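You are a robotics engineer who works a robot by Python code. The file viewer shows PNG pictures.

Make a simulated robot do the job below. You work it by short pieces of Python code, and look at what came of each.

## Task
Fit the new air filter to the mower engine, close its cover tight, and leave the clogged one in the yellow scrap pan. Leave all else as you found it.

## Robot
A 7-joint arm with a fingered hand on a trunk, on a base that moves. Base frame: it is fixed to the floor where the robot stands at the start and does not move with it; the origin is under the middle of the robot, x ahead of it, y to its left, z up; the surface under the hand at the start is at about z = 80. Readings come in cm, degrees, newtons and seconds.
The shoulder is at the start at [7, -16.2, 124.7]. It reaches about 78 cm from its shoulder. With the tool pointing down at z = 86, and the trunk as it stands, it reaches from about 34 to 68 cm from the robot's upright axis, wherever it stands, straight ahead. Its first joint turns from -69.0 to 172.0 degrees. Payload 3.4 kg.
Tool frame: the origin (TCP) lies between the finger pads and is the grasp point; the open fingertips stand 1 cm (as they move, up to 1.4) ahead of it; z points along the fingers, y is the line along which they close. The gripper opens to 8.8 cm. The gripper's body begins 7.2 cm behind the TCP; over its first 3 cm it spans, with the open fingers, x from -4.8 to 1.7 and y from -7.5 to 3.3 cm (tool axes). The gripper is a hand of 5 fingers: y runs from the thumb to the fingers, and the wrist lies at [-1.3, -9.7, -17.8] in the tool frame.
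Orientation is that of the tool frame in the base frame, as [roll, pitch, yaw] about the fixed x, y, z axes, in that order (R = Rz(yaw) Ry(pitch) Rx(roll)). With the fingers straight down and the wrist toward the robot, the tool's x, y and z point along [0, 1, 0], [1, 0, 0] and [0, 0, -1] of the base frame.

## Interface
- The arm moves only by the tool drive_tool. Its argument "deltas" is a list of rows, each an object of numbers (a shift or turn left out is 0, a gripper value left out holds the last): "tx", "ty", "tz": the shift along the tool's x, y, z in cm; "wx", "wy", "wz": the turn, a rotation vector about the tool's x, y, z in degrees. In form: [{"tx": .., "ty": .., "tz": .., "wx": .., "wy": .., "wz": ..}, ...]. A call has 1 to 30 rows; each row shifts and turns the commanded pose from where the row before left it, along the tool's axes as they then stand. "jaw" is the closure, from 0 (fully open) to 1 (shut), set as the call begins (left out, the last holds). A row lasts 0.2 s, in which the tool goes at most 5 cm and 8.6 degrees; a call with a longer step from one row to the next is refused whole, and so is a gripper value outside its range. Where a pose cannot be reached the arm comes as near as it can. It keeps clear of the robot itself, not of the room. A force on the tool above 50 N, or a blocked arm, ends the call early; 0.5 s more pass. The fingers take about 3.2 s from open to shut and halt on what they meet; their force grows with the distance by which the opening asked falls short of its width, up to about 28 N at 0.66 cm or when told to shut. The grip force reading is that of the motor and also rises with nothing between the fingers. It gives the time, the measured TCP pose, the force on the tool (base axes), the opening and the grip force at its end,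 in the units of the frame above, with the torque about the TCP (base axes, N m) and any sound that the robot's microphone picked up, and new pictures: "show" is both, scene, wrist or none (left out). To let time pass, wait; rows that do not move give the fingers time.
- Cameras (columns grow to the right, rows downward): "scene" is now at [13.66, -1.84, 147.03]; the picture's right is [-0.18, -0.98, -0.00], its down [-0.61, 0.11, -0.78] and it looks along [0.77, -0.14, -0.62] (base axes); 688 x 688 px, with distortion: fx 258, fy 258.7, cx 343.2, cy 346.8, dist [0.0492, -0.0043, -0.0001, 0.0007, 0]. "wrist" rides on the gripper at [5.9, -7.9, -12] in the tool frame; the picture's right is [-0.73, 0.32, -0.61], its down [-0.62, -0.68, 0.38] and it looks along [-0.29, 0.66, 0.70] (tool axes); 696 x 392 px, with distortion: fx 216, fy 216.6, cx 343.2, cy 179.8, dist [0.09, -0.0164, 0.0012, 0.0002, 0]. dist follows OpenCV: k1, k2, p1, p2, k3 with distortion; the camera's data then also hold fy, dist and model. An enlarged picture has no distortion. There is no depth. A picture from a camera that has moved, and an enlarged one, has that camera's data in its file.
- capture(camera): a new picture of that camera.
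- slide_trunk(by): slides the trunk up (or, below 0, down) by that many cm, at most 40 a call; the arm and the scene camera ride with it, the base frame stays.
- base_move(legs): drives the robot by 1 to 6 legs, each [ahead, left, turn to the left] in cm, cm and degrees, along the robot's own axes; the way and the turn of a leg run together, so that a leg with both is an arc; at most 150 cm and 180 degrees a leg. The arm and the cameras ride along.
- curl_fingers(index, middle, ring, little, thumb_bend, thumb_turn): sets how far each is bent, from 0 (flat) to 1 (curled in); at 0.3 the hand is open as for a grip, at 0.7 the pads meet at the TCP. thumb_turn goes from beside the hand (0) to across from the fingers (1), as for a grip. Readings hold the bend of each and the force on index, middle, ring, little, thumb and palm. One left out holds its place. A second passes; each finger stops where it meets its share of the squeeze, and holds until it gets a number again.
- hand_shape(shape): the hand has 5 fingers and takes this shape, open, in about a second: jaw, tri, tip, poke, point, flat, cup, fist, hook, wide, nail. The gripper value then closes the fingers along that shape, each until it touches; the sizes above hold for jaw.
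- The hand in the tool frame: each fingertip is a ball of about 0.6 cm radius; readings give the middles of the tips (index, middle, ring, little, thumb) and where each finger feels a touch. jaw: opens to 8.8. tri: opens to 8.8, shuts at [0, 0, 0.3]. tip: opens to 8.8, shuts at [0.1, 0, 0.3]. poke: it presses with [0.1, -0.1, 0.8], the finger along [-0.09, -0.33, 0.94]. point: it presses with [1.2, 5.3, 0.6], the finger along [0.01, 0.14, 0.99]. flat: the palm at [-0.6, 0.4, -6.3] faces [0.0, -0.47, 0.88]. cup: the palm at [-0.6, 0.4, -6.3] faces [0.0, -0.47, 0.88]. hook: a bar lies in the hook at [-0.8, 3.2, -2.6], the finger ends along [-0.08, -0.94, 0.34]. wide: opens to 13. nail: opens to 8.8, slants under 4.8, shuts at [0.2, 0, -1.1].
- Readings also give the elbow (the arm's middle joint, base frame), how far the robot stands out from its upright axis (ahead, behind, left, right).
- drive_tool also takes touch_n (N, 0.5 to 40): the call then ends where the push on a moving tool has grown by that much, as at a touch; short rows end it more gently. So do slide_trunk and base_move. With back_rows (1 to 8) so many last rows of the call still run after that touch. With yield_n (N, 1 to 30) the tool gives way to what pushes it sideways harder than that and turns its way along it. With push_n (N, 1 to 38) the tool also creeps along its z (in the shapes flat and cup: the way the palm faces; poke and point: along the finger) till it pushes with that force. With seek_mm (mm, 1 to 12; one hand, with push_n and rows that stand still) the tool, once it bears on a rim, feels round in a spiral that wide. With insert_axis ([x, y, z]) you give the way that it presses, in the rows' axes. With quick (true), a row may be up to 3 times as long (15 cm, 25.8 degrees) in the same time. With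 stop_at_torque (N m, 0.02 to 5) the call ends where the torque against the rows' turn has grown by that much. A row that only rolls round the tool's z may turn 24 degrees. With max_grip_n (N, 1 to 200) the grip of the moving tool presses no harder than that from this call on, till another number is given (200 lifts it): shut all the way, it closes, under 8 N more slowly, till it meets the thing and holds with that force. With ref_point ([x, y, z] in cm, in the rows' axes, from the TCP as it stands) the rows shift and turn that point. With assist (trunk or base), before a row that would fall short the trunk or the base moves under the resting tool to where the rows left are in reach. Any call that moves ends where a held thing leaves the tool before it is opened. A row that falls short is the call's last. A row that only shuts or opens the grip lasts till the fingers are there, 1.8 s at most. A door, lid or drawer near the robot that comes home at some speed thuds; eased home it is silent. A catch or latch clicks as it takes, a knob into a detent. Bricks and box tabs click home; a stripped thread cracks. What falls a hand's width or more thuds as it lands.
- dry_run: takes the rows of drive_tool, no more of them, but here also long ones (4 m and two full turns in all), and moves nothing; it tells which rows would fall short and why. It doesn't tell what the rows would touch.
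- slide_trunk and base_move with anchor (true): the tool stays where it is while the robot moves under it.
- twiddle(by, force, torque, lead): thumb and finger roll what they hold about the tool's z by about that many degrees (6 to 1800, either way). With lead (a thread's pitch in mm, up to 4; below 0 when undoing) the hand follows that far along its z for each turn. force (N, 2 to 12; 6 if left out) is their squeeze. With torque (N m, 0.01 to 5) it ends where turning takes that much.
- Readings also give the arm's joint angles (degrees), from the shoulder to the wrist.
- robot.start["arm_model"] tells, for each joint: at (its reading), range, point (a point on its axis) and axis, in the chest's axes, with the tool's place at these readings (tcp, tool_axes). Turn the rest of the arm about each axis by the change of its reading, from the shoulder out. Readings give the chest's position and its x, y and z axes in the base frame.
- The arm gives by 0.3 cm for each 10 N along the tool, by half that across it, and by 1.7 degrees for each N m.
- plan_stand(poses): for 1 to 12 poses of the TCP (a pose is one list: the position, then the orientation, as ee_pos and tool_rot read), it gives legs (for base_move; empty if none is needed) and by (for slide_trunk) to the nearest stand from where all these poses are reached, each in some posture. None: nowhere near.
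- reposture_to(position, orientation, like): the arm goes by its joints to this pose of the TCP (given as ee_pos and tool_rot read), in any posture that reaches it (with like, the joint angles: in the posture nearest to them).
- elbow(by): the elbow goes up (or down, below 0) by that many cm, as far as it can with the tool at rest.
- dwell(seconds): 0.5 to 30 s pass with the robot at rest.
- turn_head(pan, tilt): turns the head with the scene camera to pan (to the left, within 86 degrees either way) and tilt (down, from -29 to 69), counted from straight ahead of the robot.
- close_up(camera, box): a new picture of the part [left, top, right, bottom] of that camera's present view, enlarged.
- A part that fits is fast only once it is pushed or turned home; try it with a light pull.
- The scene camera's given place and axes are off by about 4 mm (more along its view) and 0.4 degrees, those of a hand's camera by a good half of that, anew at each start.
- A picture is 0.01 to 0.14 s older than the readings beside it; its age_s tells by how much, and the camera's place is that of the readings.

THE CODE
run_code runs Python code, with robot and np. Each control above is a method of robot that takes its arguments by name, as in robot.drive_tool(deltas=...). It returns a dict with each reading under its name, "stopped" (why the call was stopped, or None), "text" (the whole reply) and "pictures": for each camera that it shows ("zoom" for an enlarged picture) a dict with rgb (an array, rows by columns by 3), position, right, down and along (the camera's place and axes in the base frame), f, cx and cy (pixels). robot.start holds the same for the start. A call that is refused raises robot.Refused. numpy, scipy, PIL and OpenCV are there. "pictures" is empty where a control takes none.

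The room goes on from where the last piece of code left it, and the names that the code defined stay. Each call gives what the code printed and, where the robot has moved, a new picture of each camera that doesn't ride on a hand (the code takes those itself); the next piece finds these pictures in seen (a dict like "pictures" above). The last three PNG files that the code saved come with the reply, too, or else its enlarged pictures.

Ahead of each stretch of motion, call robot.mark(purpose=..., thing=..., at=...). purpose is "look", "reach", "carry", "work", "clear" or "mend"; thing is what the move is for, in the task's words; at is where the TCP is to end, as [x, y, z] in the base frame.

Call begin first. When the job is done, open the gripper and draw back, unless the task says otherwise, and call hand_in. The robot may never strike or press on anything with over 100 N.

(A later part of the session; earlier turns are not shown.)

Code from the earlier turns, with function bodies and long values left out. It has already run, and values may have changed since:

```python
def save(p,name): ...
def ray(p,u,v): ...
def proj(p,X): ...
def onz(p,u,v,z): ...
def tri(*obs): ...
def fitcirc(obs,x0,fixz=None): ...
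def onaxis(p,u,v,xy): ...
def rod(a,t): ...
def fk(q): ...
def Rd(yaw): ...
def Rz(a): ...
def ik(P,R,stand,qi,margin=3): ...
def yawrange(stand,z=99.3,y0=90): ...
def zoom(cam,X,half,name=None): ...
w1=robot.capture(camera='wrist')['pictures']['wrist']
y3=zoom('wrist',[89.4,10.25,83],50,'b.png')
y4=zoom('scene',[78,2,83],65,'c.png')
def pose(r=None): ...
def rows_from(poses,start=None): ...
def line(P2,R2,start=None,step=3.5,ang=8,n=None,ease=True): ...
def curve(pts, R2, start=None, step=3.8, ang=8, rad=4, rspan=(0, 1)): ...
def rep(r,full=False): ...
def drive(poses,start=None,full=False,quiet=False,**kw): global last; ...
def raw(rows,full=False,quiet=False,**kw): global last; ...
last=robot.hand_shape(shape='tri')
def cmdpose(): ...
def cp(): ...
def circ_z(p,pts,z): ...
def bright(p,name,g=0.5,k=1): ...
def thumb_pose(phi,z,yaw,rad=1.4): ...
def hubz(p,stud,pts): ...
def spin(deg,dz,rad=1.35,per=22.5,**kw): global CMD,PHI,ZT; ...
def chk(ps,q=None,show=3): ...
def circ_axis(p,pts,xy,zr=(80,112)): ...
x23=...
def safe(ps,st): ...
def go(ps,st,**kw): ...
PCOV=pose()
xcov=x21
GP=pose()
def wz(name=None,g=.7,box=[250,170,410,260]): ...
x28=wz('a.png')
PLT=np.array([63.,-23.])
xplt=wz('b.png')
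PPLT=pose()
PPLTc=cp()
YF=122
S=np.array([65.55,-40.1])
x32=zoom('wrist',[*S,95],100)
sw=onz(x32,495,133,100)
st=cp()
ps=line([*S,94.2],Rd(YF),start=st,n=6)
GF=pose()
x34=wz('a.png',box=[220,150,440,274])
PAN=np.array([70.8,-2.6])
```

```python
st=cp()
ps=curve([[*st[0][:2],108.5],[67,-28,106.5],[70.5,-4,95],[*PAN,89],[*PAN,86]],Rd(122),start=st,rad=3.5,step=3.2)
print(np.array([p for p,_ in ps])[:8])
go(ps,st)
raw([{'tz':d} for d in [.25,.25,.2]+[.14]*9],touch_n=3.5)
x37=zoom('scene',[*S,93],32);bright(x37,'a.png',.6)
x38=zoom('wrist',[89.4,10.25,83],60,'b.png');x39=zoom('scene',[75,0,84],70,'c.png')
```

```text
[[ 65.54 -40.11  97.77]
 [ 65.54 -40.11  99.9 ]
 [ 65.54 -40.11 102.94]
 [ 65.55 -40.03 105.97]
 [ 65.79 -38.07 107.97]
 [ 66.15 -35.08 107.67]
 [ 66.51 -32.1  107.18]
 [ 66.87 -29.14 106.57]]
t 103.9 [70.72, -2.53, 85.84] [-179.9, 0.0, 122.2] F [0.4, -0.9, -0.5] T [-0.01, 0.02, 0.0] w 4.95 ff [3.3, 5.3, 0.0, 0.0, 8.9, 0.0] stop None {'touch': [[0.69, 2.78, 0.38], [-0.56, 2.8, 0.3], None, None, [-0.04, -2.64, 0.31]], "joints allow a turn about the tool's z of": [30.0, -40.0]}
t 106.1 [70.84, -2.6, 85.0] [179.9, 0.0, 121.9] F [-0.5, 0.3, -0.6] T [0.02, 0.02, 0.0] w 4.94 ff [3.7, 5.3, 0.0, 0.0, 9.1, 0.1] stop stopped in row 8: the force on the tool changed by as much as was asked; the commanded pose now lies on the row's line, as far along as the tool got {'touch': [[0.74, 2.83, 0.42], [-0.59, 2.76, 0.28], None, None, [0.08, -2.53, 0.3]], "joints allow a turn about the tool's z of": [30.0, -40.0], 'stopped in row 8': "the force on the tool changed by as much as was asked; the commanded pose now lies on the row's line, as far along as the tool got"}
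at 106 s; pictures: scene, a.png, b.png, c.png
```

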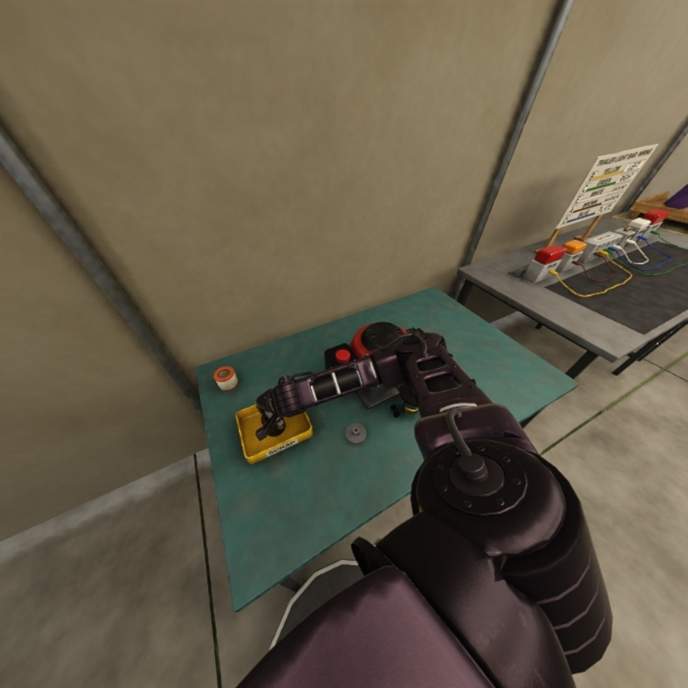

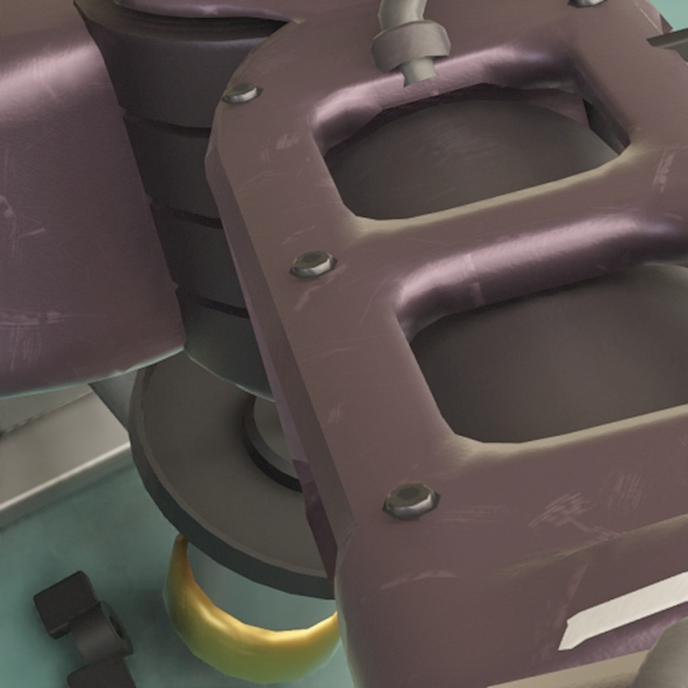

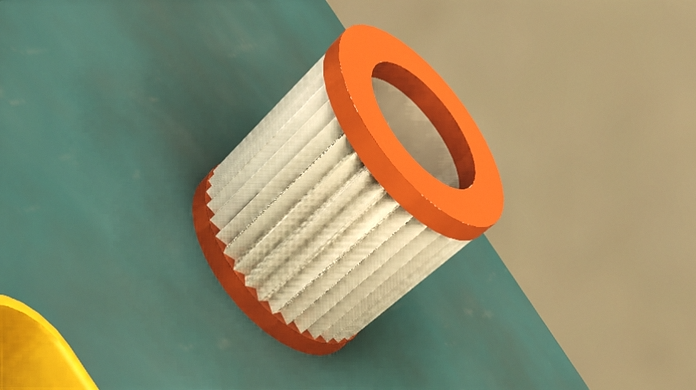

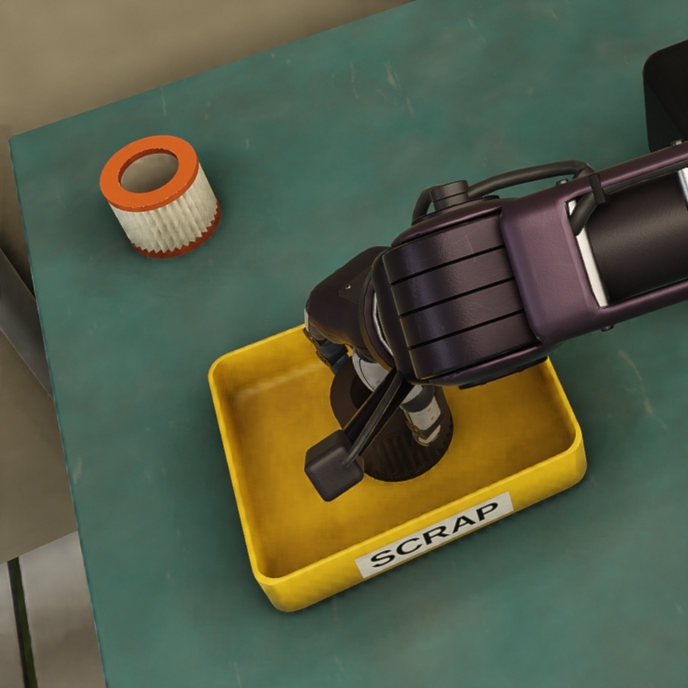

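```python
f=fitcirc([(x38,[(371,75),(383,62),(420,78),(455,120),(474,165),(465,188),(430,174),(395,133)]),(y3,[(317,145),(330,115),(360,106),(405,122),(431,170),(415,205),(380,211),(335,187)])],[89.4,10.2,85.3,1.75]);print(f)
NF=f[0][:2];NFZ=f[0][2]
robot.mark(purpose='clear',thing='clogged air filter',at=[71,-2.4,91])
raw([{}]*3,jaw=0.2);print(last['elbow'],last['joint angles'])
st=cp()
for z in (84.6,88,91,94,97):
  for yw in (115,122,130):
    ps=curve([[71,-2.4,92],[*NF,max(z,92)+.01],[*NF,z]],Rd(yw),start=st,rad=4)
    print(z,yw,robot.dry_run(deltas=rows_from(ps,st))['text'].split('\n')[0])
```

```text
(array([89.74, 10.32, 85.28,  1.77]), np.float64(0.06635276247082444))
t 107.8 [70.83, -2.62, 84.95] [180.0, 0.0, 121.9] F [0.2, -0.3, 0.0] T [-0.01, 0.01, -0.01] w 7.37 ff [0.0, 0.0, 0.1, 0.0, 0.0, 0.0] stop None {'mean force': [0.04, -0.02, 0.06], "joints allow a turn about the tool's z of": [30.0, -40.0]}
[58.77, -32.98, 111.34] [53.0, 49.0, -85.4, 105.3, 23.9, -56.1, 69.4]
84.6 115 would fall short: row 10, 11, 12 (row 10: the arm is stretched; short by 1.9 cm and 0.0 degrees; the last pose is in reach with the trunk moved by -10.0 cm; with assist the robot looks for a place from which the rows are in reach)
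84.6 122 would fall short: row 10, 11, 12 (row 10: the arm is stretched; short by 2.0 cm and 0.0 degrees; the last pose is in reach with the trunk moved by -10.0 cm; with assist the robot looks for a place from which the rows are in reach)
84.6 130 would fall short: row 10, 11, 12 (row 10: the arm is stretched; short by 2.6 cm and 1.0 degrees; the last pose is in reach with the trunk moved by -10.0 cm; with assist the robot looks for a place from which the rows are in reach)
88 115 would fall short: row 10, 11 (row 10: the arm is stretched; short by 1.4 cm and 0.0 degrees; the last pose is in reach with the trunk moved by -5.0 cm; with assist the robot looks for a place from which the rows are in reach)
88 122 would fall short: row 10, 11 (row 10: the arm is stretched; short by 1.7 cm and 0.0 degrees; the last pose is in reach with the trunk moved by -5.0 cm; with assist the robot looks for a place from which the rows are in reach)
88 130 would fall short: row 10, 11 (row 10: the arm is stretched; short by 2.2 cm and 1.0 degrees; the last pose is in reach with the trunk moved by -10.0 cm; with assist the robot looks for a place from which the rows are in reach)
91 115 would fall short: row 10 (row 10: the arm is stretched; short by 0.4 cm and 0.0 degrees; the last pose is in reach with the trunk moved by -5.0 cm; with assist the robot looks for a place from which the rows are in reach)
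91 122 would fall short: row 10 (row 10: the arm is stretched; short by 0.6 cm and 0.0 degrees; the last pose is in reach with the trunk moved by -5.0 cm; with assist the robot looks for a place from which the rows are in reach)
91 130 would fall short: row 10 (row 10: the arm is stretched; short by 1.0 cm and 0.0 degrees; the last pose is in reach with the trunk moved by -5.0 cm; with assist the robot looks for a place from which the rows are in reach)
94 115 every row is in reach
94 122 every row is in reach
94 130 every row is in reach
97 115 every row is in reach
97 122 every row is in reach
97 130 every row is in reach
at 108 s; pictures: scene
```

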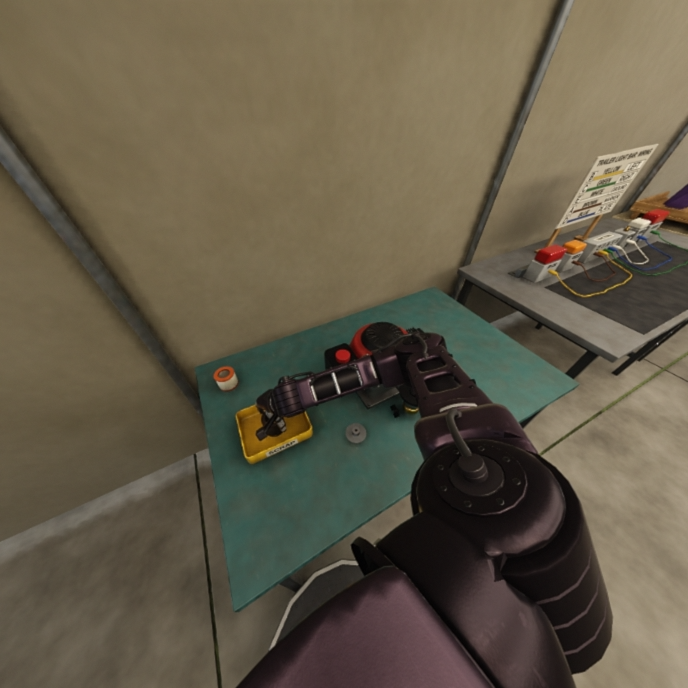

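```python
robot.mark(purpose='reach',thing='new air filter',at=[*map(float,NF),84.6])
ps=curve([[71,-2.4,92],[*NF,100]],Rd(120),start=st,rad=4)
go(ps,st);print(last['elbow'],last['joint angles'])
last=robot.slide_trunk(by=-12);rep(last);print(last['elbow'],last['chest position'])
x40=zoom('wrist',[*NF,85.5],100);bright(x40,'a.png',.8);x41=zoom('scene',[*NF,85],30,'c.png');x37=zoom('scene',[*S,93],40);bright(x37,'b.png',.6)
```

```text
t 110.8 [90.0, 10.26, 99.88] [179.8, -0.2, 120.2] F [0.5, -0.2, 0.9] T [0.02, 0.02, 0.0] w 7.36 ff [0.1, 0.0, 0.1, 0.1, 0.1, 0.0] stop None {"joints allow a turn about the tool's z of": [30.0, -20.0]}
[62.72, -13.38, 119.03] [78.8, 14.5, -75.7, 37.6, 61.0, -53.1, 22.7]
t 113.1 [89.75, 10.43, 87.92] [179.8, -0.2, 120.2] F [-0.2, -0.1, -0.3] T [-0.02, -0.02, 0.01] w 7.36 ff [0.0, 0.0, 0.0, 0.1, 0.0, 0.0] stop None {}
[62.37, -13.44, 107.47] [20.0, -10.53, 112.59]
at 113 s; pictures: scene, a.png, c.png, b.png
```

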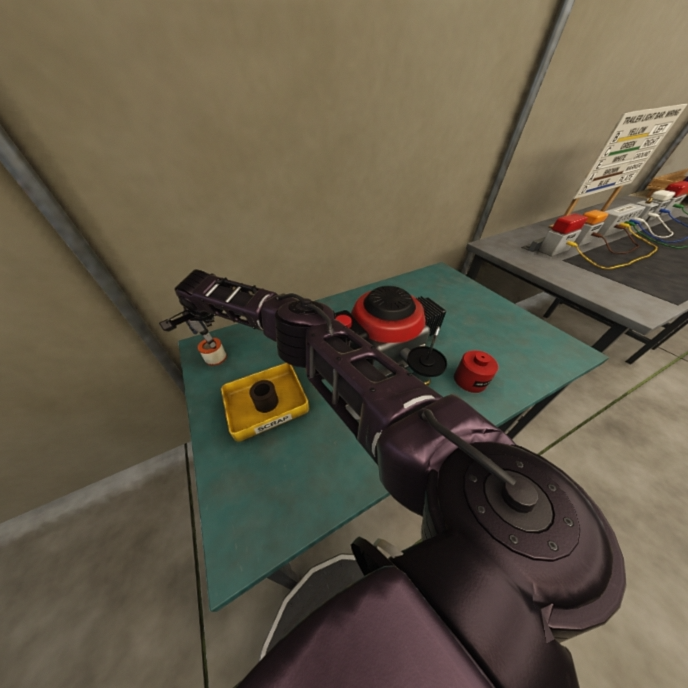

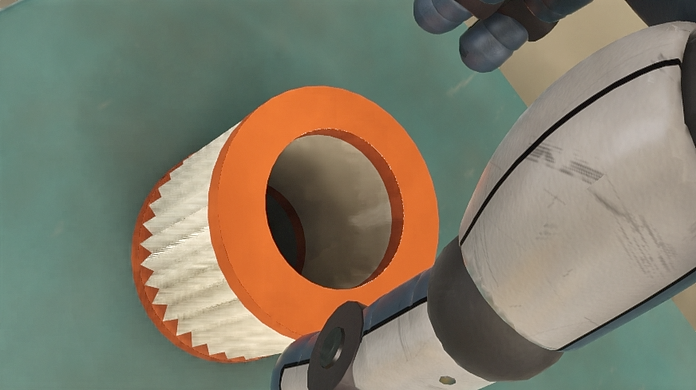

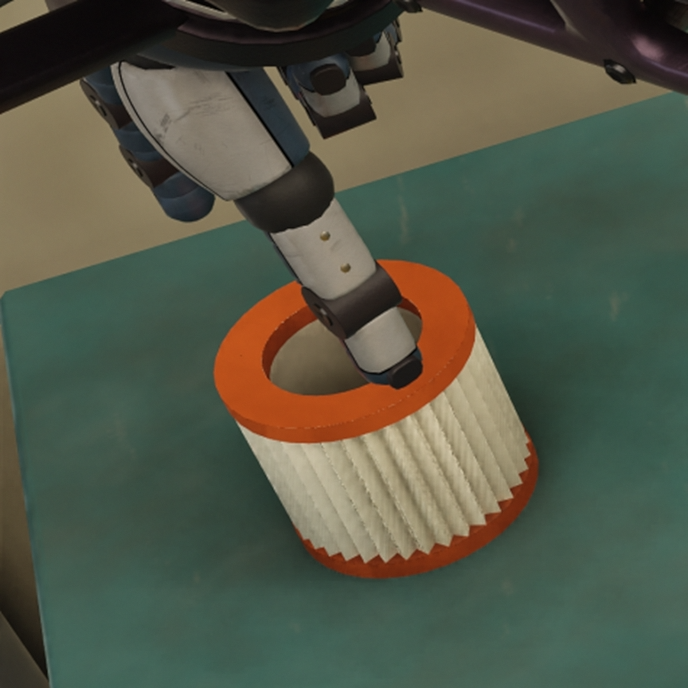

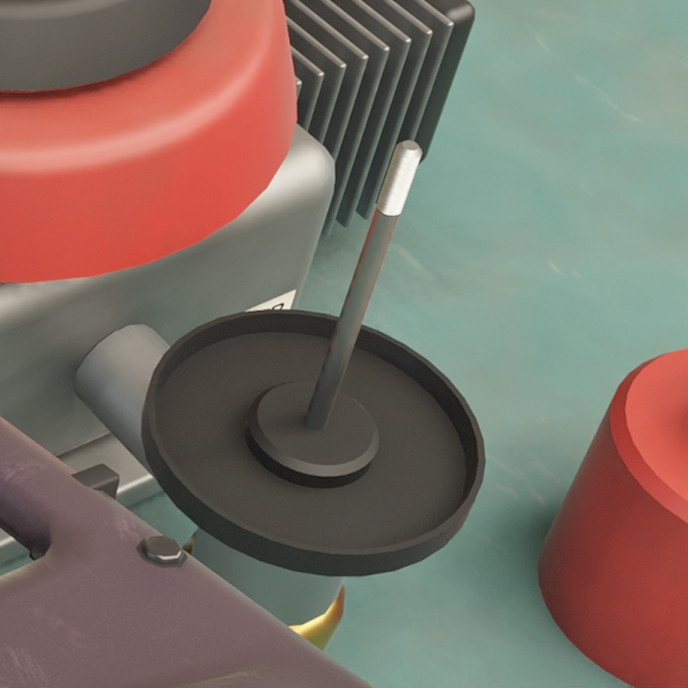

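```python
hp=[(266,197),(278,153),(320,128),(365,140),(395,178),(402,228),(380,273),(340,289),(297,272),(273,238)]
f=fitcirc([(x38,[(371,75),(383,62),(420,78),(455,120),(474,165),(465,188),(430,174),(395,133)]),(x40,hp)],[89.4,10.2,85.3,1.75]);print(f)
c=circ_z(x40,hp,85.3);print(c)
st=cp()
ps=line([*(c[:2]+(Rd(120)@[0,-0.05,0])[:2]),84.6],Rd(120),start=st,n=4)
go(ps,st,jaw=0.25)
raw([{}]*5,jaw=1,max_grip_n=10,full=True)
x42=wz('a.png',box=[220,150,440,274])
robot.mark(purpose='carry',thing='new air filter to its seat on the engine',at=[65.55,-40.15,94.05])
last=robot.slide_trunk(by=12);rep(last)
x43=wz('b.png',box=[220,150,440,274])
```

```text
(array([89.62, 10.26, 85.33,  1.76]), np.float64(0.06585639742032989))
[89.66 10.22  1.76  0.03]
t 114.6 [89.52, 10.28, 84.49] [179.8, -0.2, 120.2] F [0.5, 0.8, -0.7] T [-0.01, 0.01, 0.03] w 6.47 ff [0.0, 0.1, 0.1, 0.1, 0.1, 0.0] stop None {"joints allow a turn about the tool's z of": [30.0, -10.0]}
time: 116.7
ee_pos: [89.52, 10.28, 84.48]
tool_rot: [179.8, -0.2, 120.2]
wrist_force: [0.0, -0.7, -0.2]
mean force: [-0.11, 0.22, 0.08]
ft_torque: [0.03, -0.03, 0.0]
grip_width: 4.85
gripper_force: 9.9
bend: [0.49, 0.48, 1.0, 1.0, 0.48, 1.0]
finger forces: [5.1, 4.5, 0.0, 0.1, 9.8, 0.0]
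fingertips: [[0.7, 2.9, 0.3], [-0.7, 3.01, 0.27], [-2.07, -0.68, -5.24], [-3.23, -0.49, -5.8], [0.06, -3.14, 0.23]]
touch: [[0.55, 2.62, 0.3], [-0.72, 2.71, 0.32], -, -, [-0.06, -2.78, 0.3]]
joint angles: [75.9, 13.8, -77.2, 36.1, 60.6, -49.2, 23.3]
elbow: [62.02, -12.87, 106.03]
joints allow a turn about the tool's z of: [30.0, -10.0]
t 118.7 [89.53, 10.37, 96.49] [179.8, -0.2, 120.2] F [-0.1, 0.0, -0.6] T [0.02, 0.0, 0.02] w 4.85 ff [5.0, 4.5, 0.1, 0.1, 9.8, 0.1] stop None {'touch': [[0.61, 2.64, 0.28], [-0.71, 2.7, 0.31], None, None, [0.06, -2.78, 0.36]]}
at 119 s; pictures: scene, a.png, b.png
```

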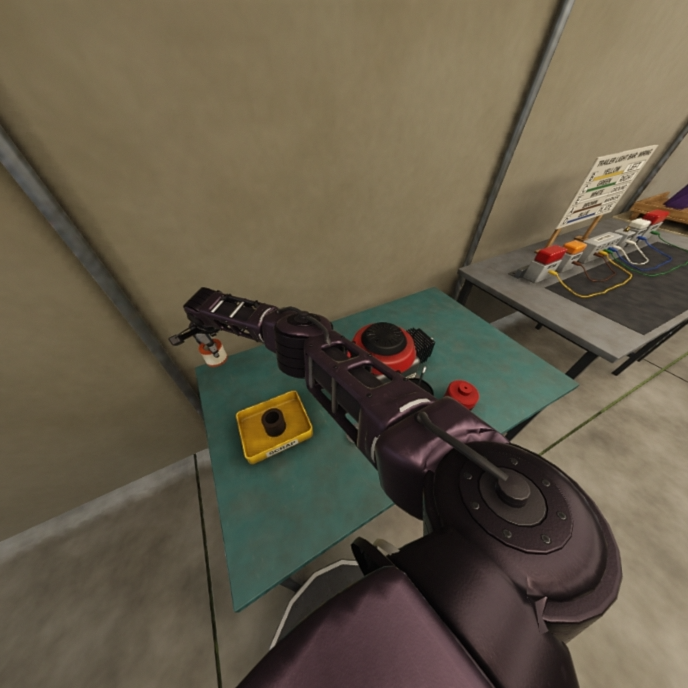

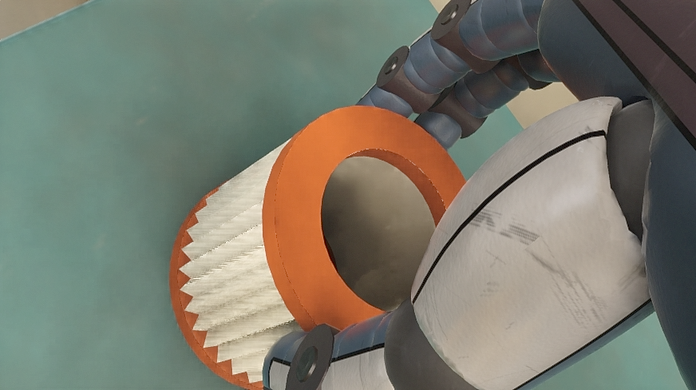

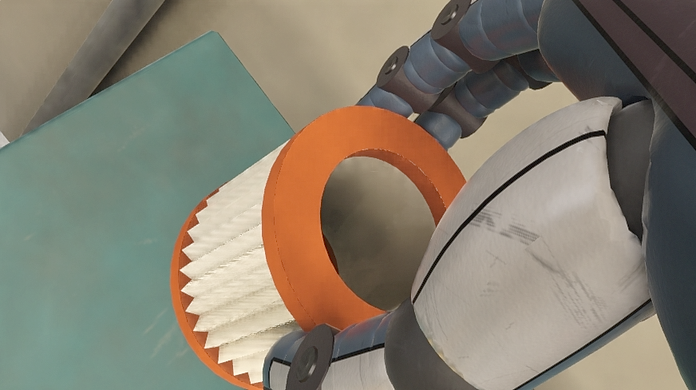

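```python
def intool(p,PR):
    P,R=PR;q=dict(p);q['position']=R.T@(np.array(p['position'])-P)
    for k in ('right','down','along'): q[k]=R.T@np.array(p[k])
    return q
to=intool(x34,GF);tn=intool(x43,pose())
co=circ_z(to,[(310,195),(322,155),(360,134),(400,146),(430,180),(320,245),(345,280),(385,294)],-0.72)
cn=circ_z(tn,[(321,210),(333,170),(370,149),(410,160),(440,195),(330,258),(355,295),(390,311)],-0.82)
bo=circ_z(to,[(168,255),(175,215),(192,190),(177,310),(205,355),(245,377)],4.55)
bn=circ_z(tn,[(170,275),(178,230),(200,200),(180,330),(208,370),(235,386)],4.45)
print(co,cn,bo,bn)
off=(cn[:2]-co[:2]+bn[:2]-bo[:2])/2
PF=GF[0]-GF[1]@[*off,0];print(PF)
st=cp()
ps=curve([[74,-14,107],[*PF[:2],109],[*PF[:2],105.5]],Rd(122.2),start=st,rad=4,step=3.5)
go(ps,st)
x44=zoom('scene',[*S,100],40,'c.png')
st=cp();ps=line([*PF[:2],95.6],Rd(122.2),start=st,step=1.5)
if np.linalg.norm(pose()[0][:2]-PF[:2])<.6:
    go(ps,st)
    x45=wz('a.png',box=[220,150,440,274]);x46=zoom('scene',[*S,94],36,'b.png')
```

```text
[ 0.11 -0.08  1.79  0.04] [-0.12 -0.2   1.76  0.02] [-0.18  0.14  3.02  0.03] [-0.23 -0.17  2.85  0.03]
[ 65.65 -39.94  94.03]
t 123.9 [65.37, -39.86, 105.35] [-179.9, 0.1, 122.5] F [0.7, -0.1, -1.3] T [-0.02, 0.0, 0.01] w 4.83 ff [4.9, 4.5, 0.1, 0.0, 9.8, 0.0] stop None {'touch': [[0.61, 2.54, 0.32], [-0.73, 2.7, 0.32], None, None, [0.01, -2.8, 0.3]], "joints allow a turn about the tool's z of": [70.0, -60.0]}
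t 126.0 [65.59, -39.82, 95.52] [-179.9, 0.1, 122.5] F [-0.2, -1.1, -1.0] T [-0.02, 0.0, -0.02] w 4.81 ff [4.8, 4.5, 0.0, 0.1, 9.8, 0.0] stop None {'touch': [[0.68, 2.52, 0.3], [-0.66, 2.69, 0.26], None, None, [0.02, -2.7, 0.28]], "joints allow a turn about the tool's z of": [0.0, -80.0]}
at 126 s; pictures: scene, c.png, a.png, b.png
```

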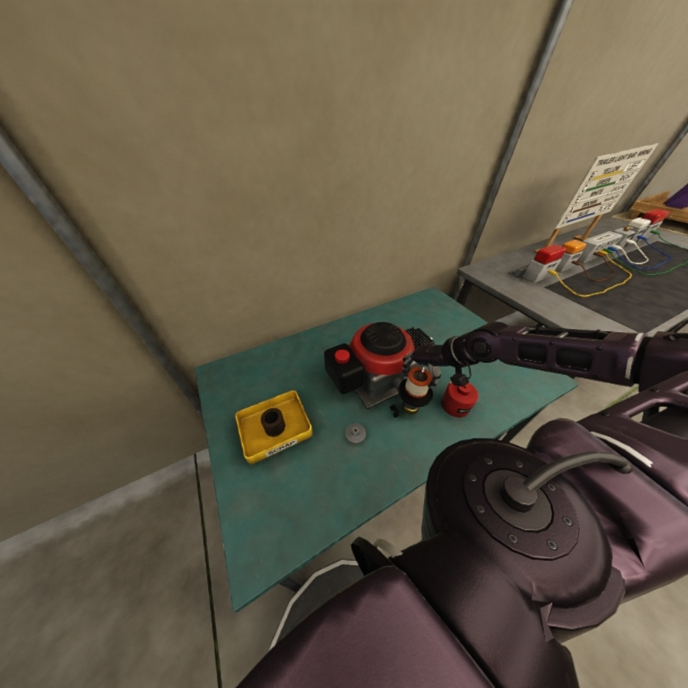

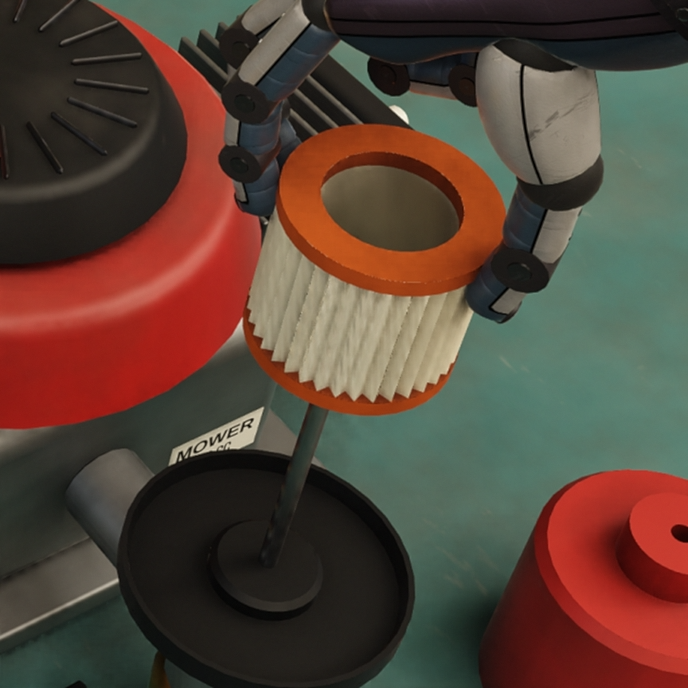

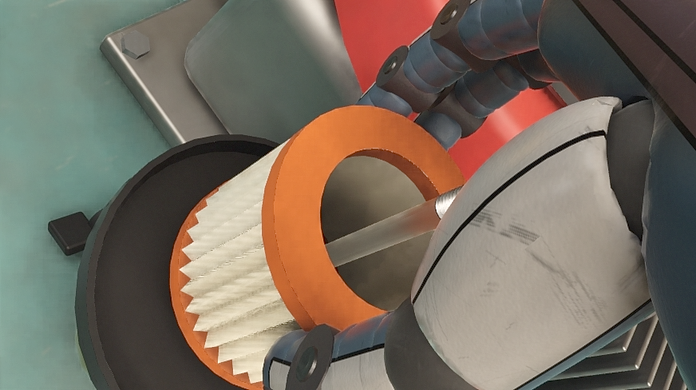

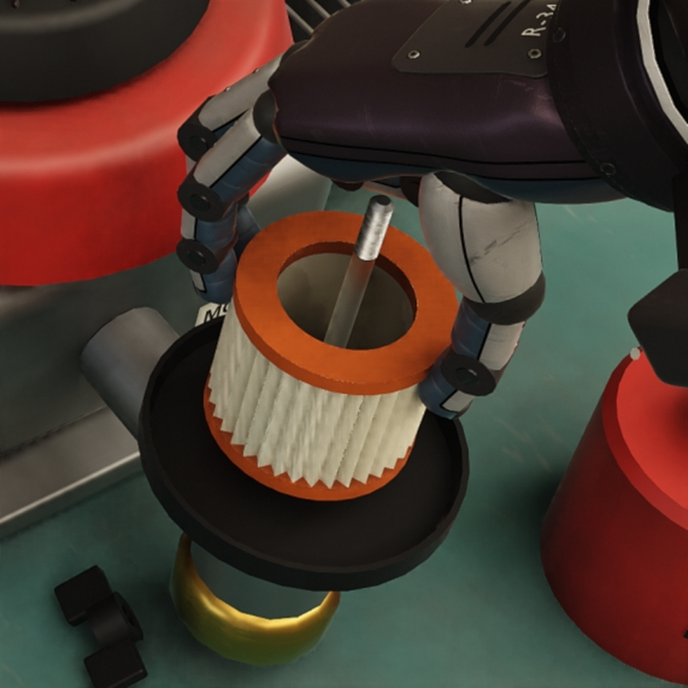

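```python
sx=onz(x46,381,200,100.0);print(sx)
print(circ_z(x46,[(277,285),(295,252),(340,240),(390,258),(417,305),(400,339),(355,350),(305,332)],95.52+.82),circ_z(x46,[(205,405),(220,452),(262,487),(320,501),(370,492),(405,462)],95.52-4.45))
st=cp()
ps=line([65.64,-40.0,95.0],Rd(122.2),start=st,n=2,ease=False);ps+=line([65.64,-40.0,93.3],Rd(122.2),start=ps[-1],n=11,ease=False)
drive(ps,start=st,touch_n=6,full=True)
x45=wz('a.png',box=[220,150,440,274]);x46=zoom('scene',[*S,94],36,'b.png')
```

```text
[ 65.32 -39.67 100.  ]
[ 65.34 -39.61   1.77   0.04] [ 65.34 -39.59   2.71   0.04]
time: 128.7
ee_pos: [65.77, -39.85, 94.05]
tool_rot: [180.0, 0.1, 122.5]
wrist_force: [-0.4, 0.8, 2.2]
ft_torque: [-0.04, -0.04, 0.0]
grip_width: 4.79
gripper_force: 10.1
bend: [0.5, 0.48, 1.0, 1.0, 0.47, 1.0]
finger forces: [4.5, 4.2, 0.1, 0.1, 9.3, 0.0]
fingertips: [[0.91, 2.8, 0.33], [-0.83, 2.99, 0.36], [-2.04, -0.37, -5.44], [-3.16, -0.45, -5.89], [0.03, -3.37, 0.25]]
touch: [[0.72, 2.54, 0.21], [-0.79, 2.61, 0.37], -, -, [-0.04, -2.79, 0.35]]
joint angles: [78.6, 114.4, -111.0, 112.0, 92.9, -22.8, -16.0]
elbow: [37.14, -52.78, 125.75]
joints allow a turn about the tool's z of: [0.0, 0.0]
stopped in row 11: the force on the tool changed by as much as was asked; the commanded pose now lies on the row's line, as far along as the tool got
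at 129 s; pictures: scene, a.png, b.png
```

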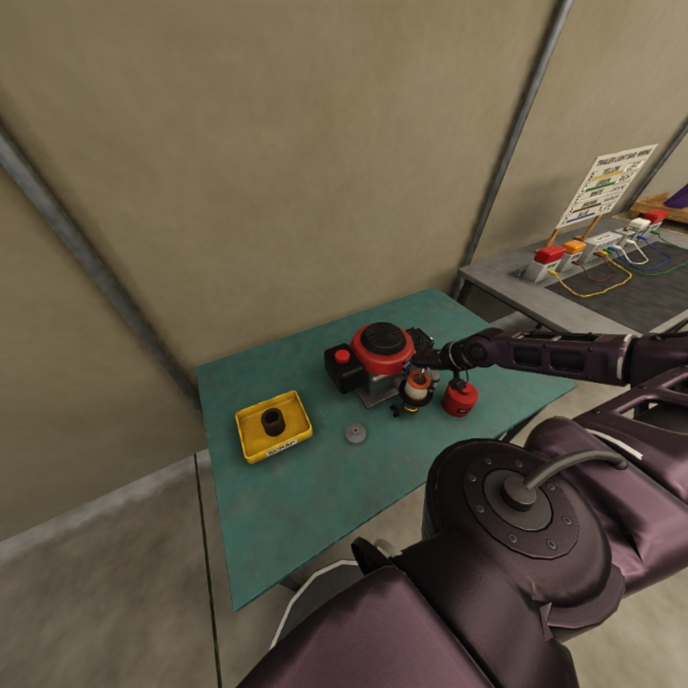

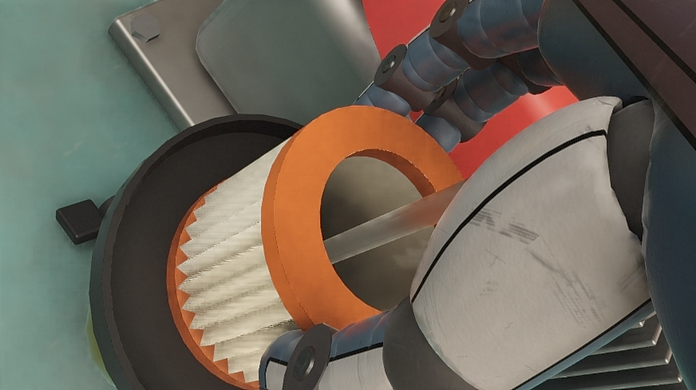

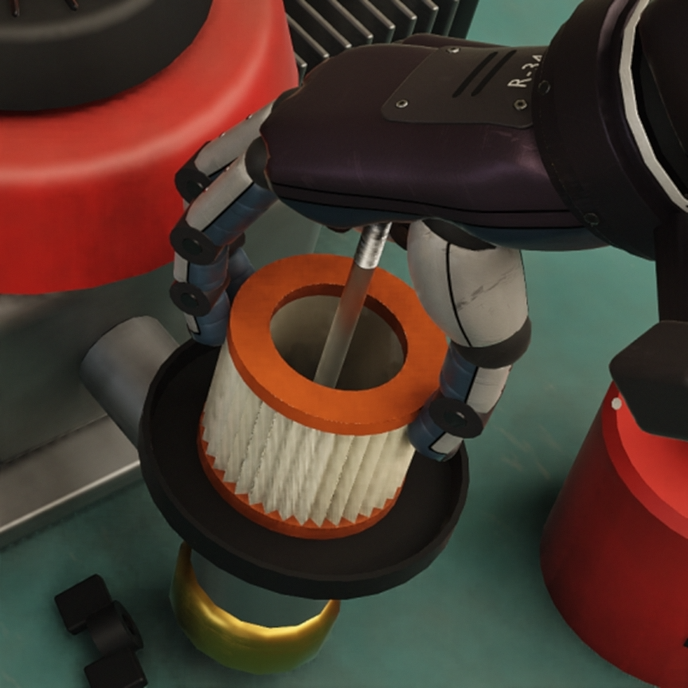

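```python
robot.mark(purpose='clear',thing='new air filter',at=[65.6,-40,103])
st=cp();drive(line([65.55,-40.08,94.15],st[1],start=st,n=3,ease=False),start=st,jaw=0.26)
robot.mark(purpose='reach',thing='plate',at=[63,-22.9,81.7])
st=cp();Pp=PPLT[0]
ps=curve([[*S,104.5],[64.8,-29.5,103],[63.4,-23.3,93],[*Pp[:2],87],[*Pp[:2],83]],Rd(115),start=st,rad=3.5,step=3.5)
go(ps[:5],st)
x47=zoom('scene',[*S,94],36,'b.png')
go(ps[5:],ps[4],jaw=0.62)
x48=wz('a.png');print(PPLTc[0],onz(intool(xplt,PPLT),396,222,-0.42),onz(xplt,396,222,82.07))
```

```text
t 130.4 [65.71, -40.24, 94.17] [-179.9, 0.1, 122.5] F [-0.6, 0.9, 0.6] T [-0.02, 0.01, -0.02] w 6.64 ff [0.0, 0.0, 0.1, 0.2, 0.1, 0.0] stop None {"joints allow a turn about the tool's z of": [0.0, 0.0]}
t 132.0 [65.22, -35.21, 104.01] [179.8, -0.1, 120.0] F [-0.4, 0.6, 0.6] T [0.02, 0.01, 0.02] w 6.64 ff [0.1, 0.0, 0.0, 0.1, 0.0, 0.1] stop None {"joints allow a turn about the tool's z of": [60.0, -80.0]}
t 134.9 [62.93, -22.78, 83.07] [179.8, -0.1, 115.1] F [-0.5, -0.4, -0.2] T [0.02, 0.01, 0.06] w 3.28 ff [0.0, 0.0, 0.0, 0.0, 0.0, 0.1] stop None {"joints allow a turn about the tool's z of": [70.0, -40.0]}
[ 63.02 -23.02  81.55] [-0.16  0.07 -0.42] [ 63.13 -23.02  82.07]
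at 135 s; pictures: scene, b.png, a.png
```

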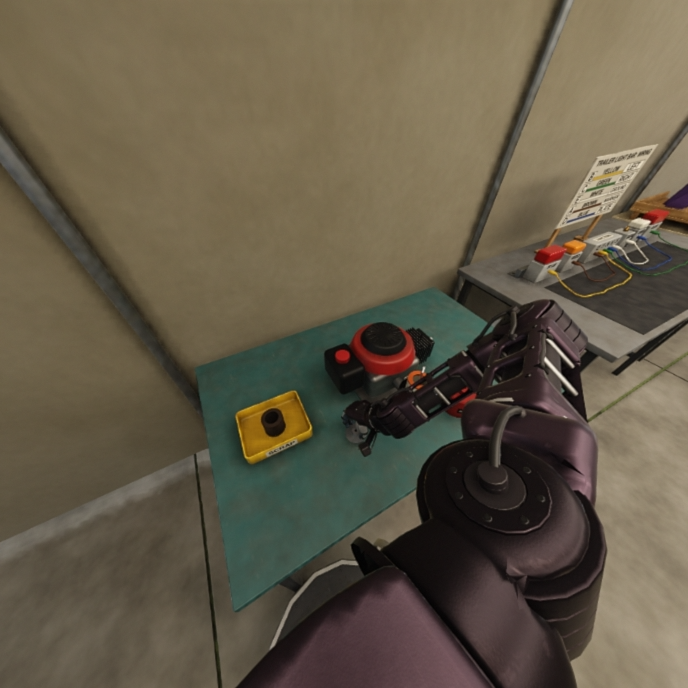

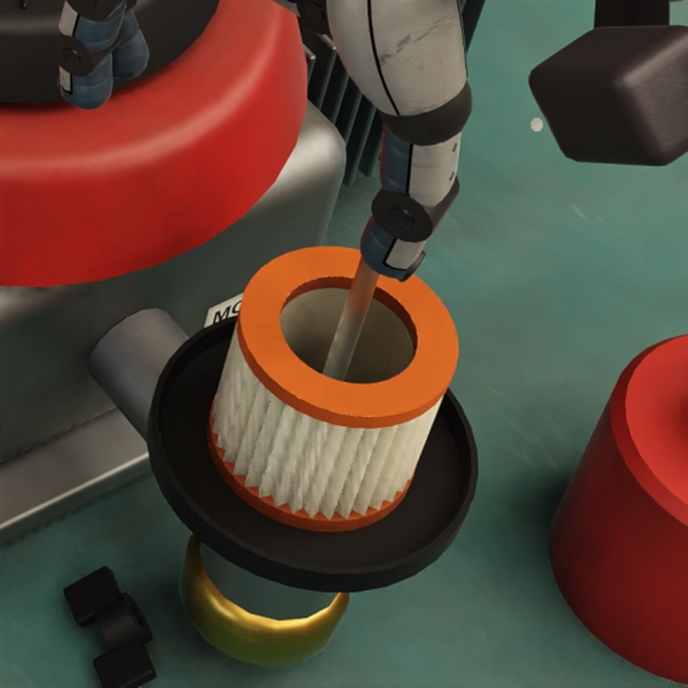

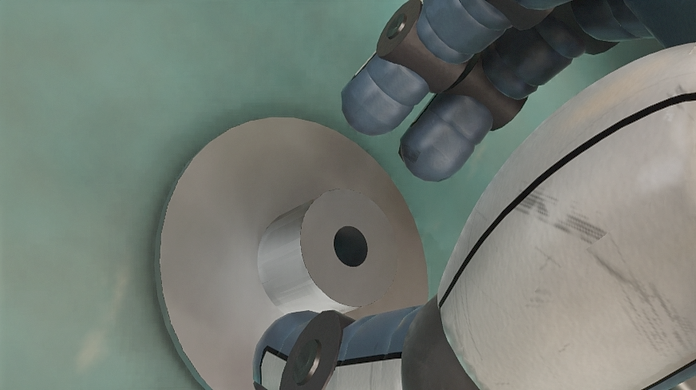

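```python
h=onz(x48,350,246,82.07);print(h)
st=cp()
go(line([*(h+Rd(115)@[0.1,0,0])[:2],81.75],Rd(115),start=st,n=3),st)
raw([{}]*5,jaw=1,max_grip_n=8,full=True);G2=pose();xg2=wz()
robot.mark(purpose='carry',thing='plate back onto the new filter',at=[65.6,-40.05,96])
st=cp();go(line(st[0]+[0,0,2],st[1],start=st,n=3),st)
x49=wz('a.png')
```

```text
[ 63.09 -23.1   82.07]
t 136.0 [63.12, -23.04, 81.96] [179.8, -0.1, 115.1] F [0.7, -0.5, 0.6] T [0.02, -0.01, -0.01] w 3.28 ff [0.0, 0.1, 0.1, 0.0, 0.0, 0.1] stop None {"joints allow a turn about the tool's z of": [70.0, -310.0]}
time: 138.2
ee_pos: [63.12, -23.07, 81.96]
tool_rot: [179.8, -0.1, 115.1]
wrist_force: [0.1, 0.5, 0.6]
mean force: [0.1, 0.0, 0.29]
ft_torque: [-0.01, -0.04, 0.03]
grip_width: 1.24
gripper_force: 7.6
bend: [0.65, 0.63, 1.0, 1.0, 0.65, 1.0]
finger forces: [3.5, 5.0, 0.1, 0.1, 8.0, 0.0]
fingertips: [[0.68, 1.11, 0.26], [-0.64, 1.38, 0.29], [-2.14, -0.45, -5.37], [-2.96, -0.6, -5.83], [0.03, -1.3, 0.23]]
touch: [[0.52, 0.95, 0.26], [-0.61, 1.04, 0.28], -, -, [-0.11, -0.9, 0.29]]
joint angles: [63.1, 78.0, -123.4, 120.2, -10.0, -42.1, 105.0]
elbow: [52.78, -45.54, 119.57]
joints allow a turn about the tool's z of: [70.0, -310.0]
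t 139.3 [63.12, -22.98, 83.8] [179.8, -0.1, 115.1] F [-0.4, 1.1, 0.4] T [-0.01, -0.01, -0.02] w 1.27 ff [3.4, 5.3, 0.1, 0.0, 8.0, 0.0] stop None {'touch': [[0.36, 0.91, 0.25], [-0.55, 1.04, 0.27], None, None, [-0.17, -0.84, 0.26]], "joints allow a turn about the tool's z of": [60.0, -40.0]}
at 139 s; pictures: scene, a.png
```

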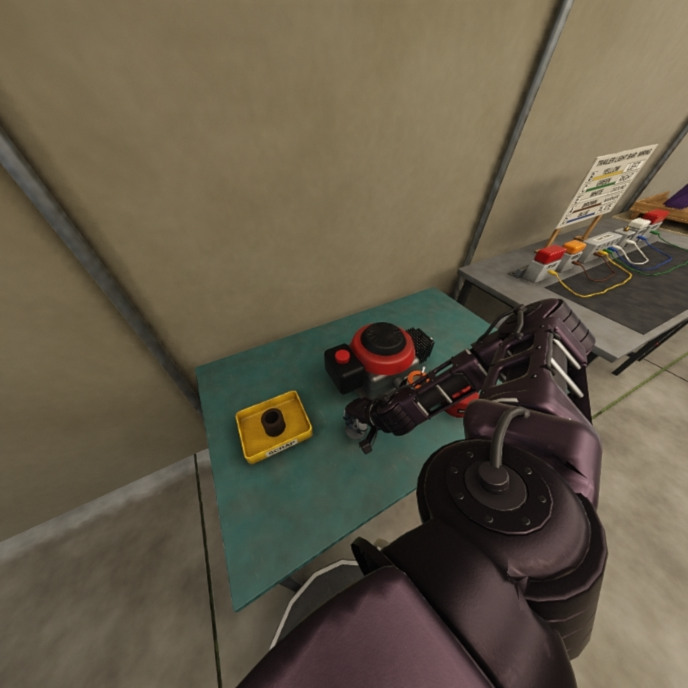

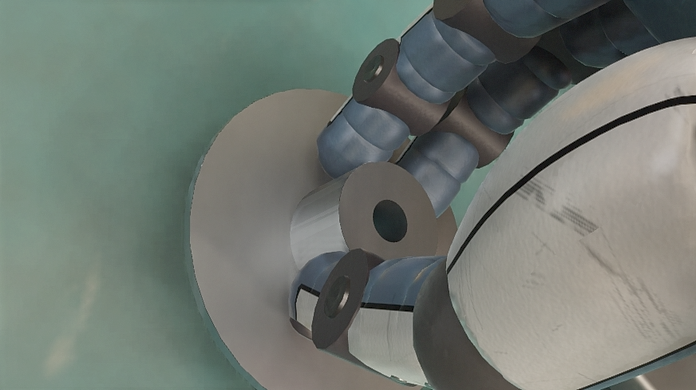

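```python
t=intool(x49,pose());hk=onz(t,390,221,-0.11)
pr=circ_z(t,[(191,230),(198,170),(228,118),(275,92),(320,91),(345,99),(205,300),(240,365),(262,388),(455,225)],1.33);print(hk,pr)
t0_=intool(x28,GP);print(onz(t0_,394,220,-0.42),circ_z(t0_,[(190,230),(199,165),(230,115),(275,90),(320,86),(350,93),(205,305),(240,365),(262,388)],1.02),GP[0])
hb=pr[:2]+(pr[:2]-hk[:2])*0.3
SH=np.array([65.64,-40.11])
Pt=np.array([*SH,0])-Rd(105)@[*hb,0];print(Pt)
st=cp()
ps=curve([[63.4,-23.3,93],[64.8,-29.5,104],Pt+[0,0,105],Pt+[0,0,102.6]],Rd(105),start=st,rad=4,step=3)
go(ps+[ps[-1]],st)
x50=wz('a.png');x51=zoom('scene',[*S,99],30,'b.png')
```

```text
[-0.19  0.04 -0.11] [-0.14  0.02  2.77  0.06]
[-0.19 -0.11 -0.42] [-0.15 -0.1   2.79  0.03] [ 65.62 -40.03  95.99]
[ 65.59 -39.99  -0.  ]
t 143.2 [65.6, -40.04, 102.67] [179.8, 0.1, 105.1] F [0.7, 0.1, 0.4] T [0.0, -0.03, -0.03] w 1.3 ff [3.3, 4.8, 0.0, 0.1, 7.7, 0.0] stop None {'touch': [[0.49, 0.83, 0.32], [-0.57, 1.01, 0.31], None, None, [-0.12, -0.84, 0.21]], "joints allow a turn about the tool's z of": [50.0, -80.0]}
at 143 s; pictures: scene, a.png, b.png
```

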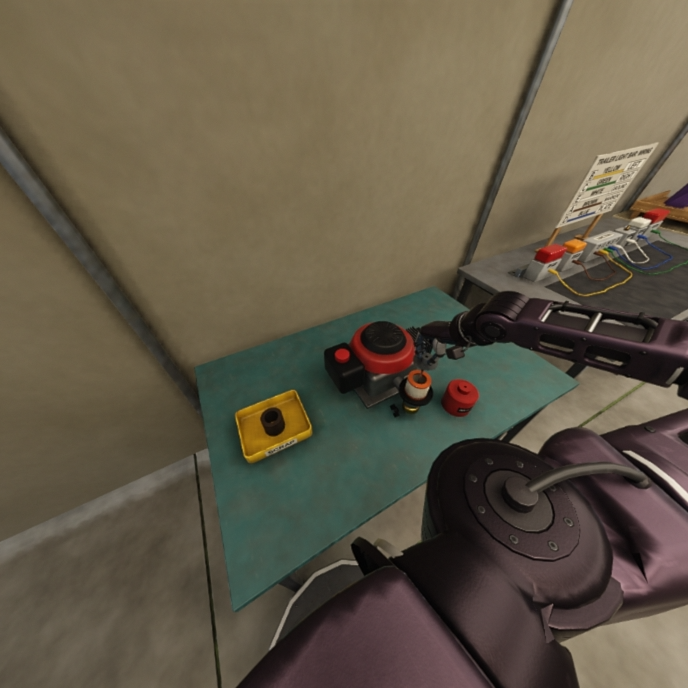

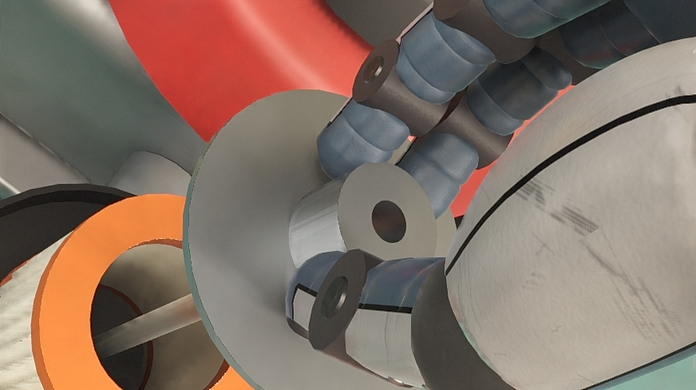

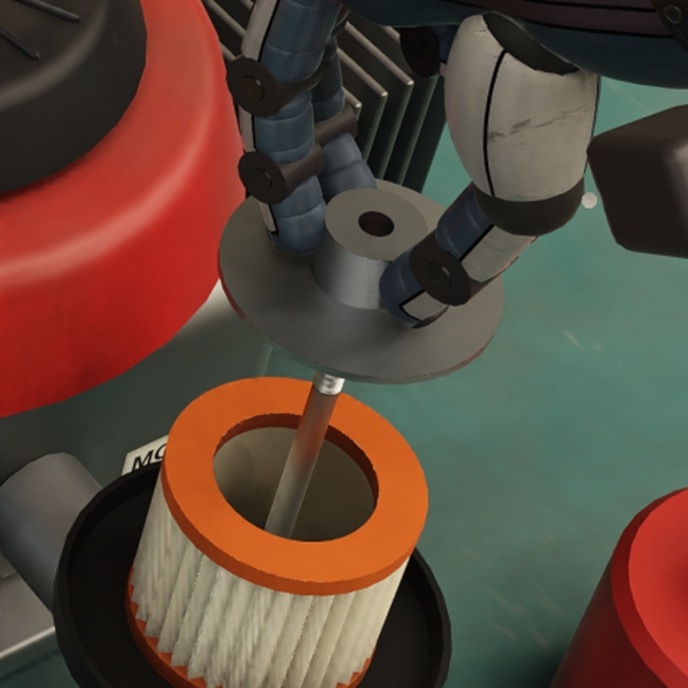

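```python
st=cp()
ps=line([65.58,-40.04,100.6],Rd(105),start=st,n=11,ease=False)
drive(ps,start=st,touch_n=3.5)
if not last['stopped']:
    st=cp();ps=line([65.58,-40.04,96.9],Rd(105),start=st,n=8,ease=False);ps+=line([65.58,-40.04,95.8],Rd(105),start=ps[-1],n=7,ease=False)
    drive(ps,start=st,touch_n=4)
x50=wz('a.png');x51=zoom('scene',[*S,97],30,'b.png')
```

```text
t 145.8 [65.58, -40.0, 100.49] [179.8, 0.1, 105.1] F [-1.6, 0.8, -0.5] T [0.03, 0.0, -0.01] w 1.27 ff [3.5, 4.4, 0.0, 0.1, 8.3, 0.0] stop None {'touch': [[0.37, 0.82, 0.33], [-0.55, 0.9, 0.36], None, None, [-0.06, -0.94, 0.35]], "joints allow a turn about the tool's z of": [60.0, -90.0]}
t 149.5 [65.58, -40.05, 96.17] [179.8, 0.2, 105.1] F [-0.8, 1.5, 2.0] T [0.03, 0.04, -0.01] w 1.1 ff [3.5, 5.2, 0.0, 0.0, 7.9, 0.0] stop stopped in row 15: the force on the tool changed by as much as was asked; the commanded pose now lies on the row's line, as far along as the tool got {'touch': [[0.43, 0.82, 0.24], [-0.71, 0.93, 0.28], None, None, [-0.18, -1.03, 0.22]], "joints allow a turn about the tool's z of": [60.0, 0.0], 'stopped in row 15': "the force on the tool changed by as much as was asked; the commanded pose now lies on the row's line, as far along as the tool got"}
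at 150 s; pictures: scene, a.png, b.png
```

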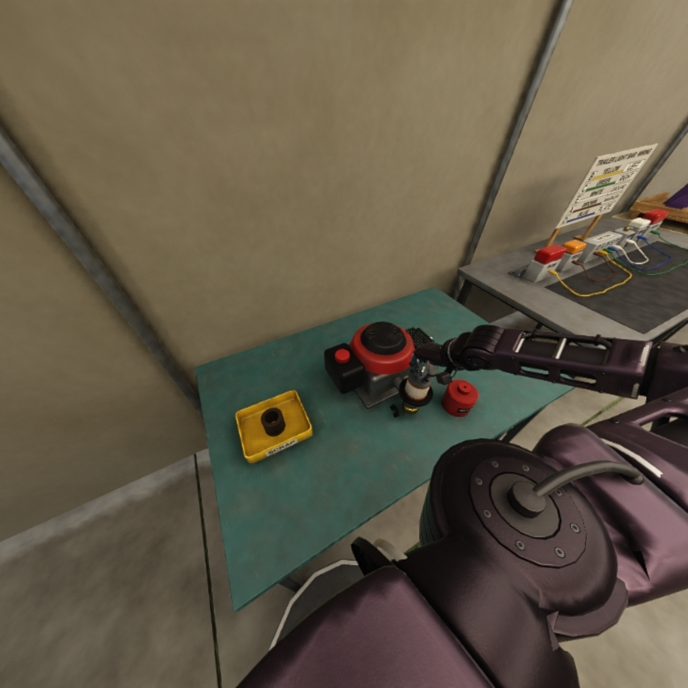

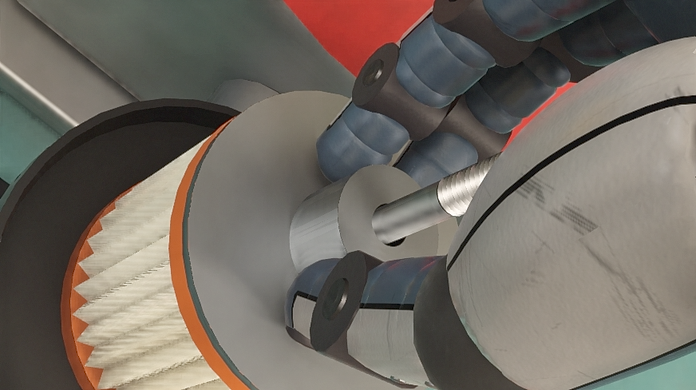

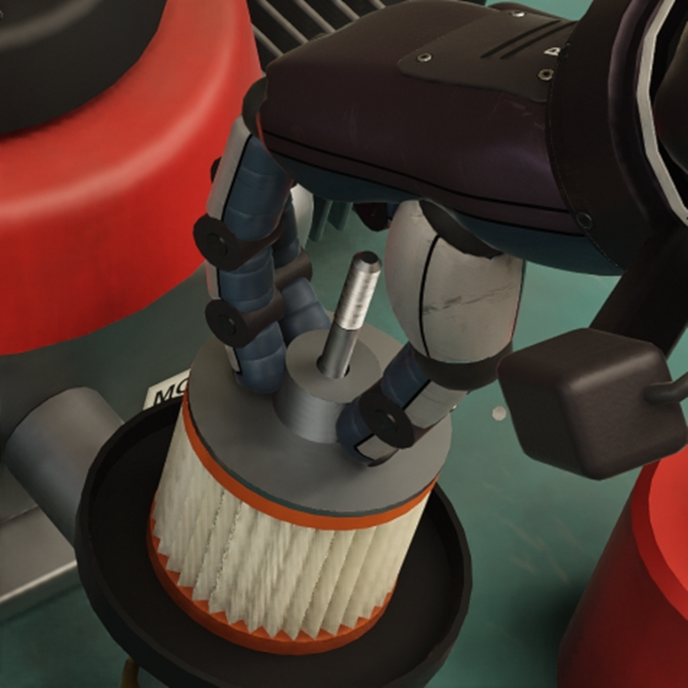

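```python
robot.mark(purpose='clear',thing='plate',at=[65.6,-40,103])
raw([{'tz':-.05}]*2,jaw=0.6)
Pc=PCOV[0]
robot.mark(purpose='reach',thing='air filter cover',at=[float(Pc[0]),float(Pc[1]),88.3])
st=cp()
ps=curve([[*st[0][:2],104],[64.6,-50,103],[*Pc[:2],95],[*Pc[:2],89.8]],Rd(105),start=st,rad=3,step=3.3)
go(ps,st,jaw=0.5)
x52=wz('a.png');x53=zoom('scene',[*S,94],34,'b.png');print(onz(xcov,385,218,88.33+.41))
```

```text
t 151.3 [65.61, -40.09, 96.14] [179.8, 0.2, 105.1] F [0.1, 0.3, 1.3] T [-0.02, -0.01, -0.04] w 3.55 ff [0.1, 0.1, 0.1, 0.0, 0.0, 0.0] stop None {"joints allow a turn about the tool's z of": [60.0, 0.0]}
t 154.2 [64.21, -54.26, 89.8] [-179.9, -0.2, 105.1] F [0.1, -0.1, 0.0] T [0.0, -0.03, 0.04] w 4.27 ff [0.0, 0.0, 0.1, 0.1, 0.0, 0.0] stop None {"joints allow a turn about the tool's z of": [10.0, -60.0]}
[ 63.98 -54.02  88.74]
at 154 s; pictures: scene, a.png, b.png
```

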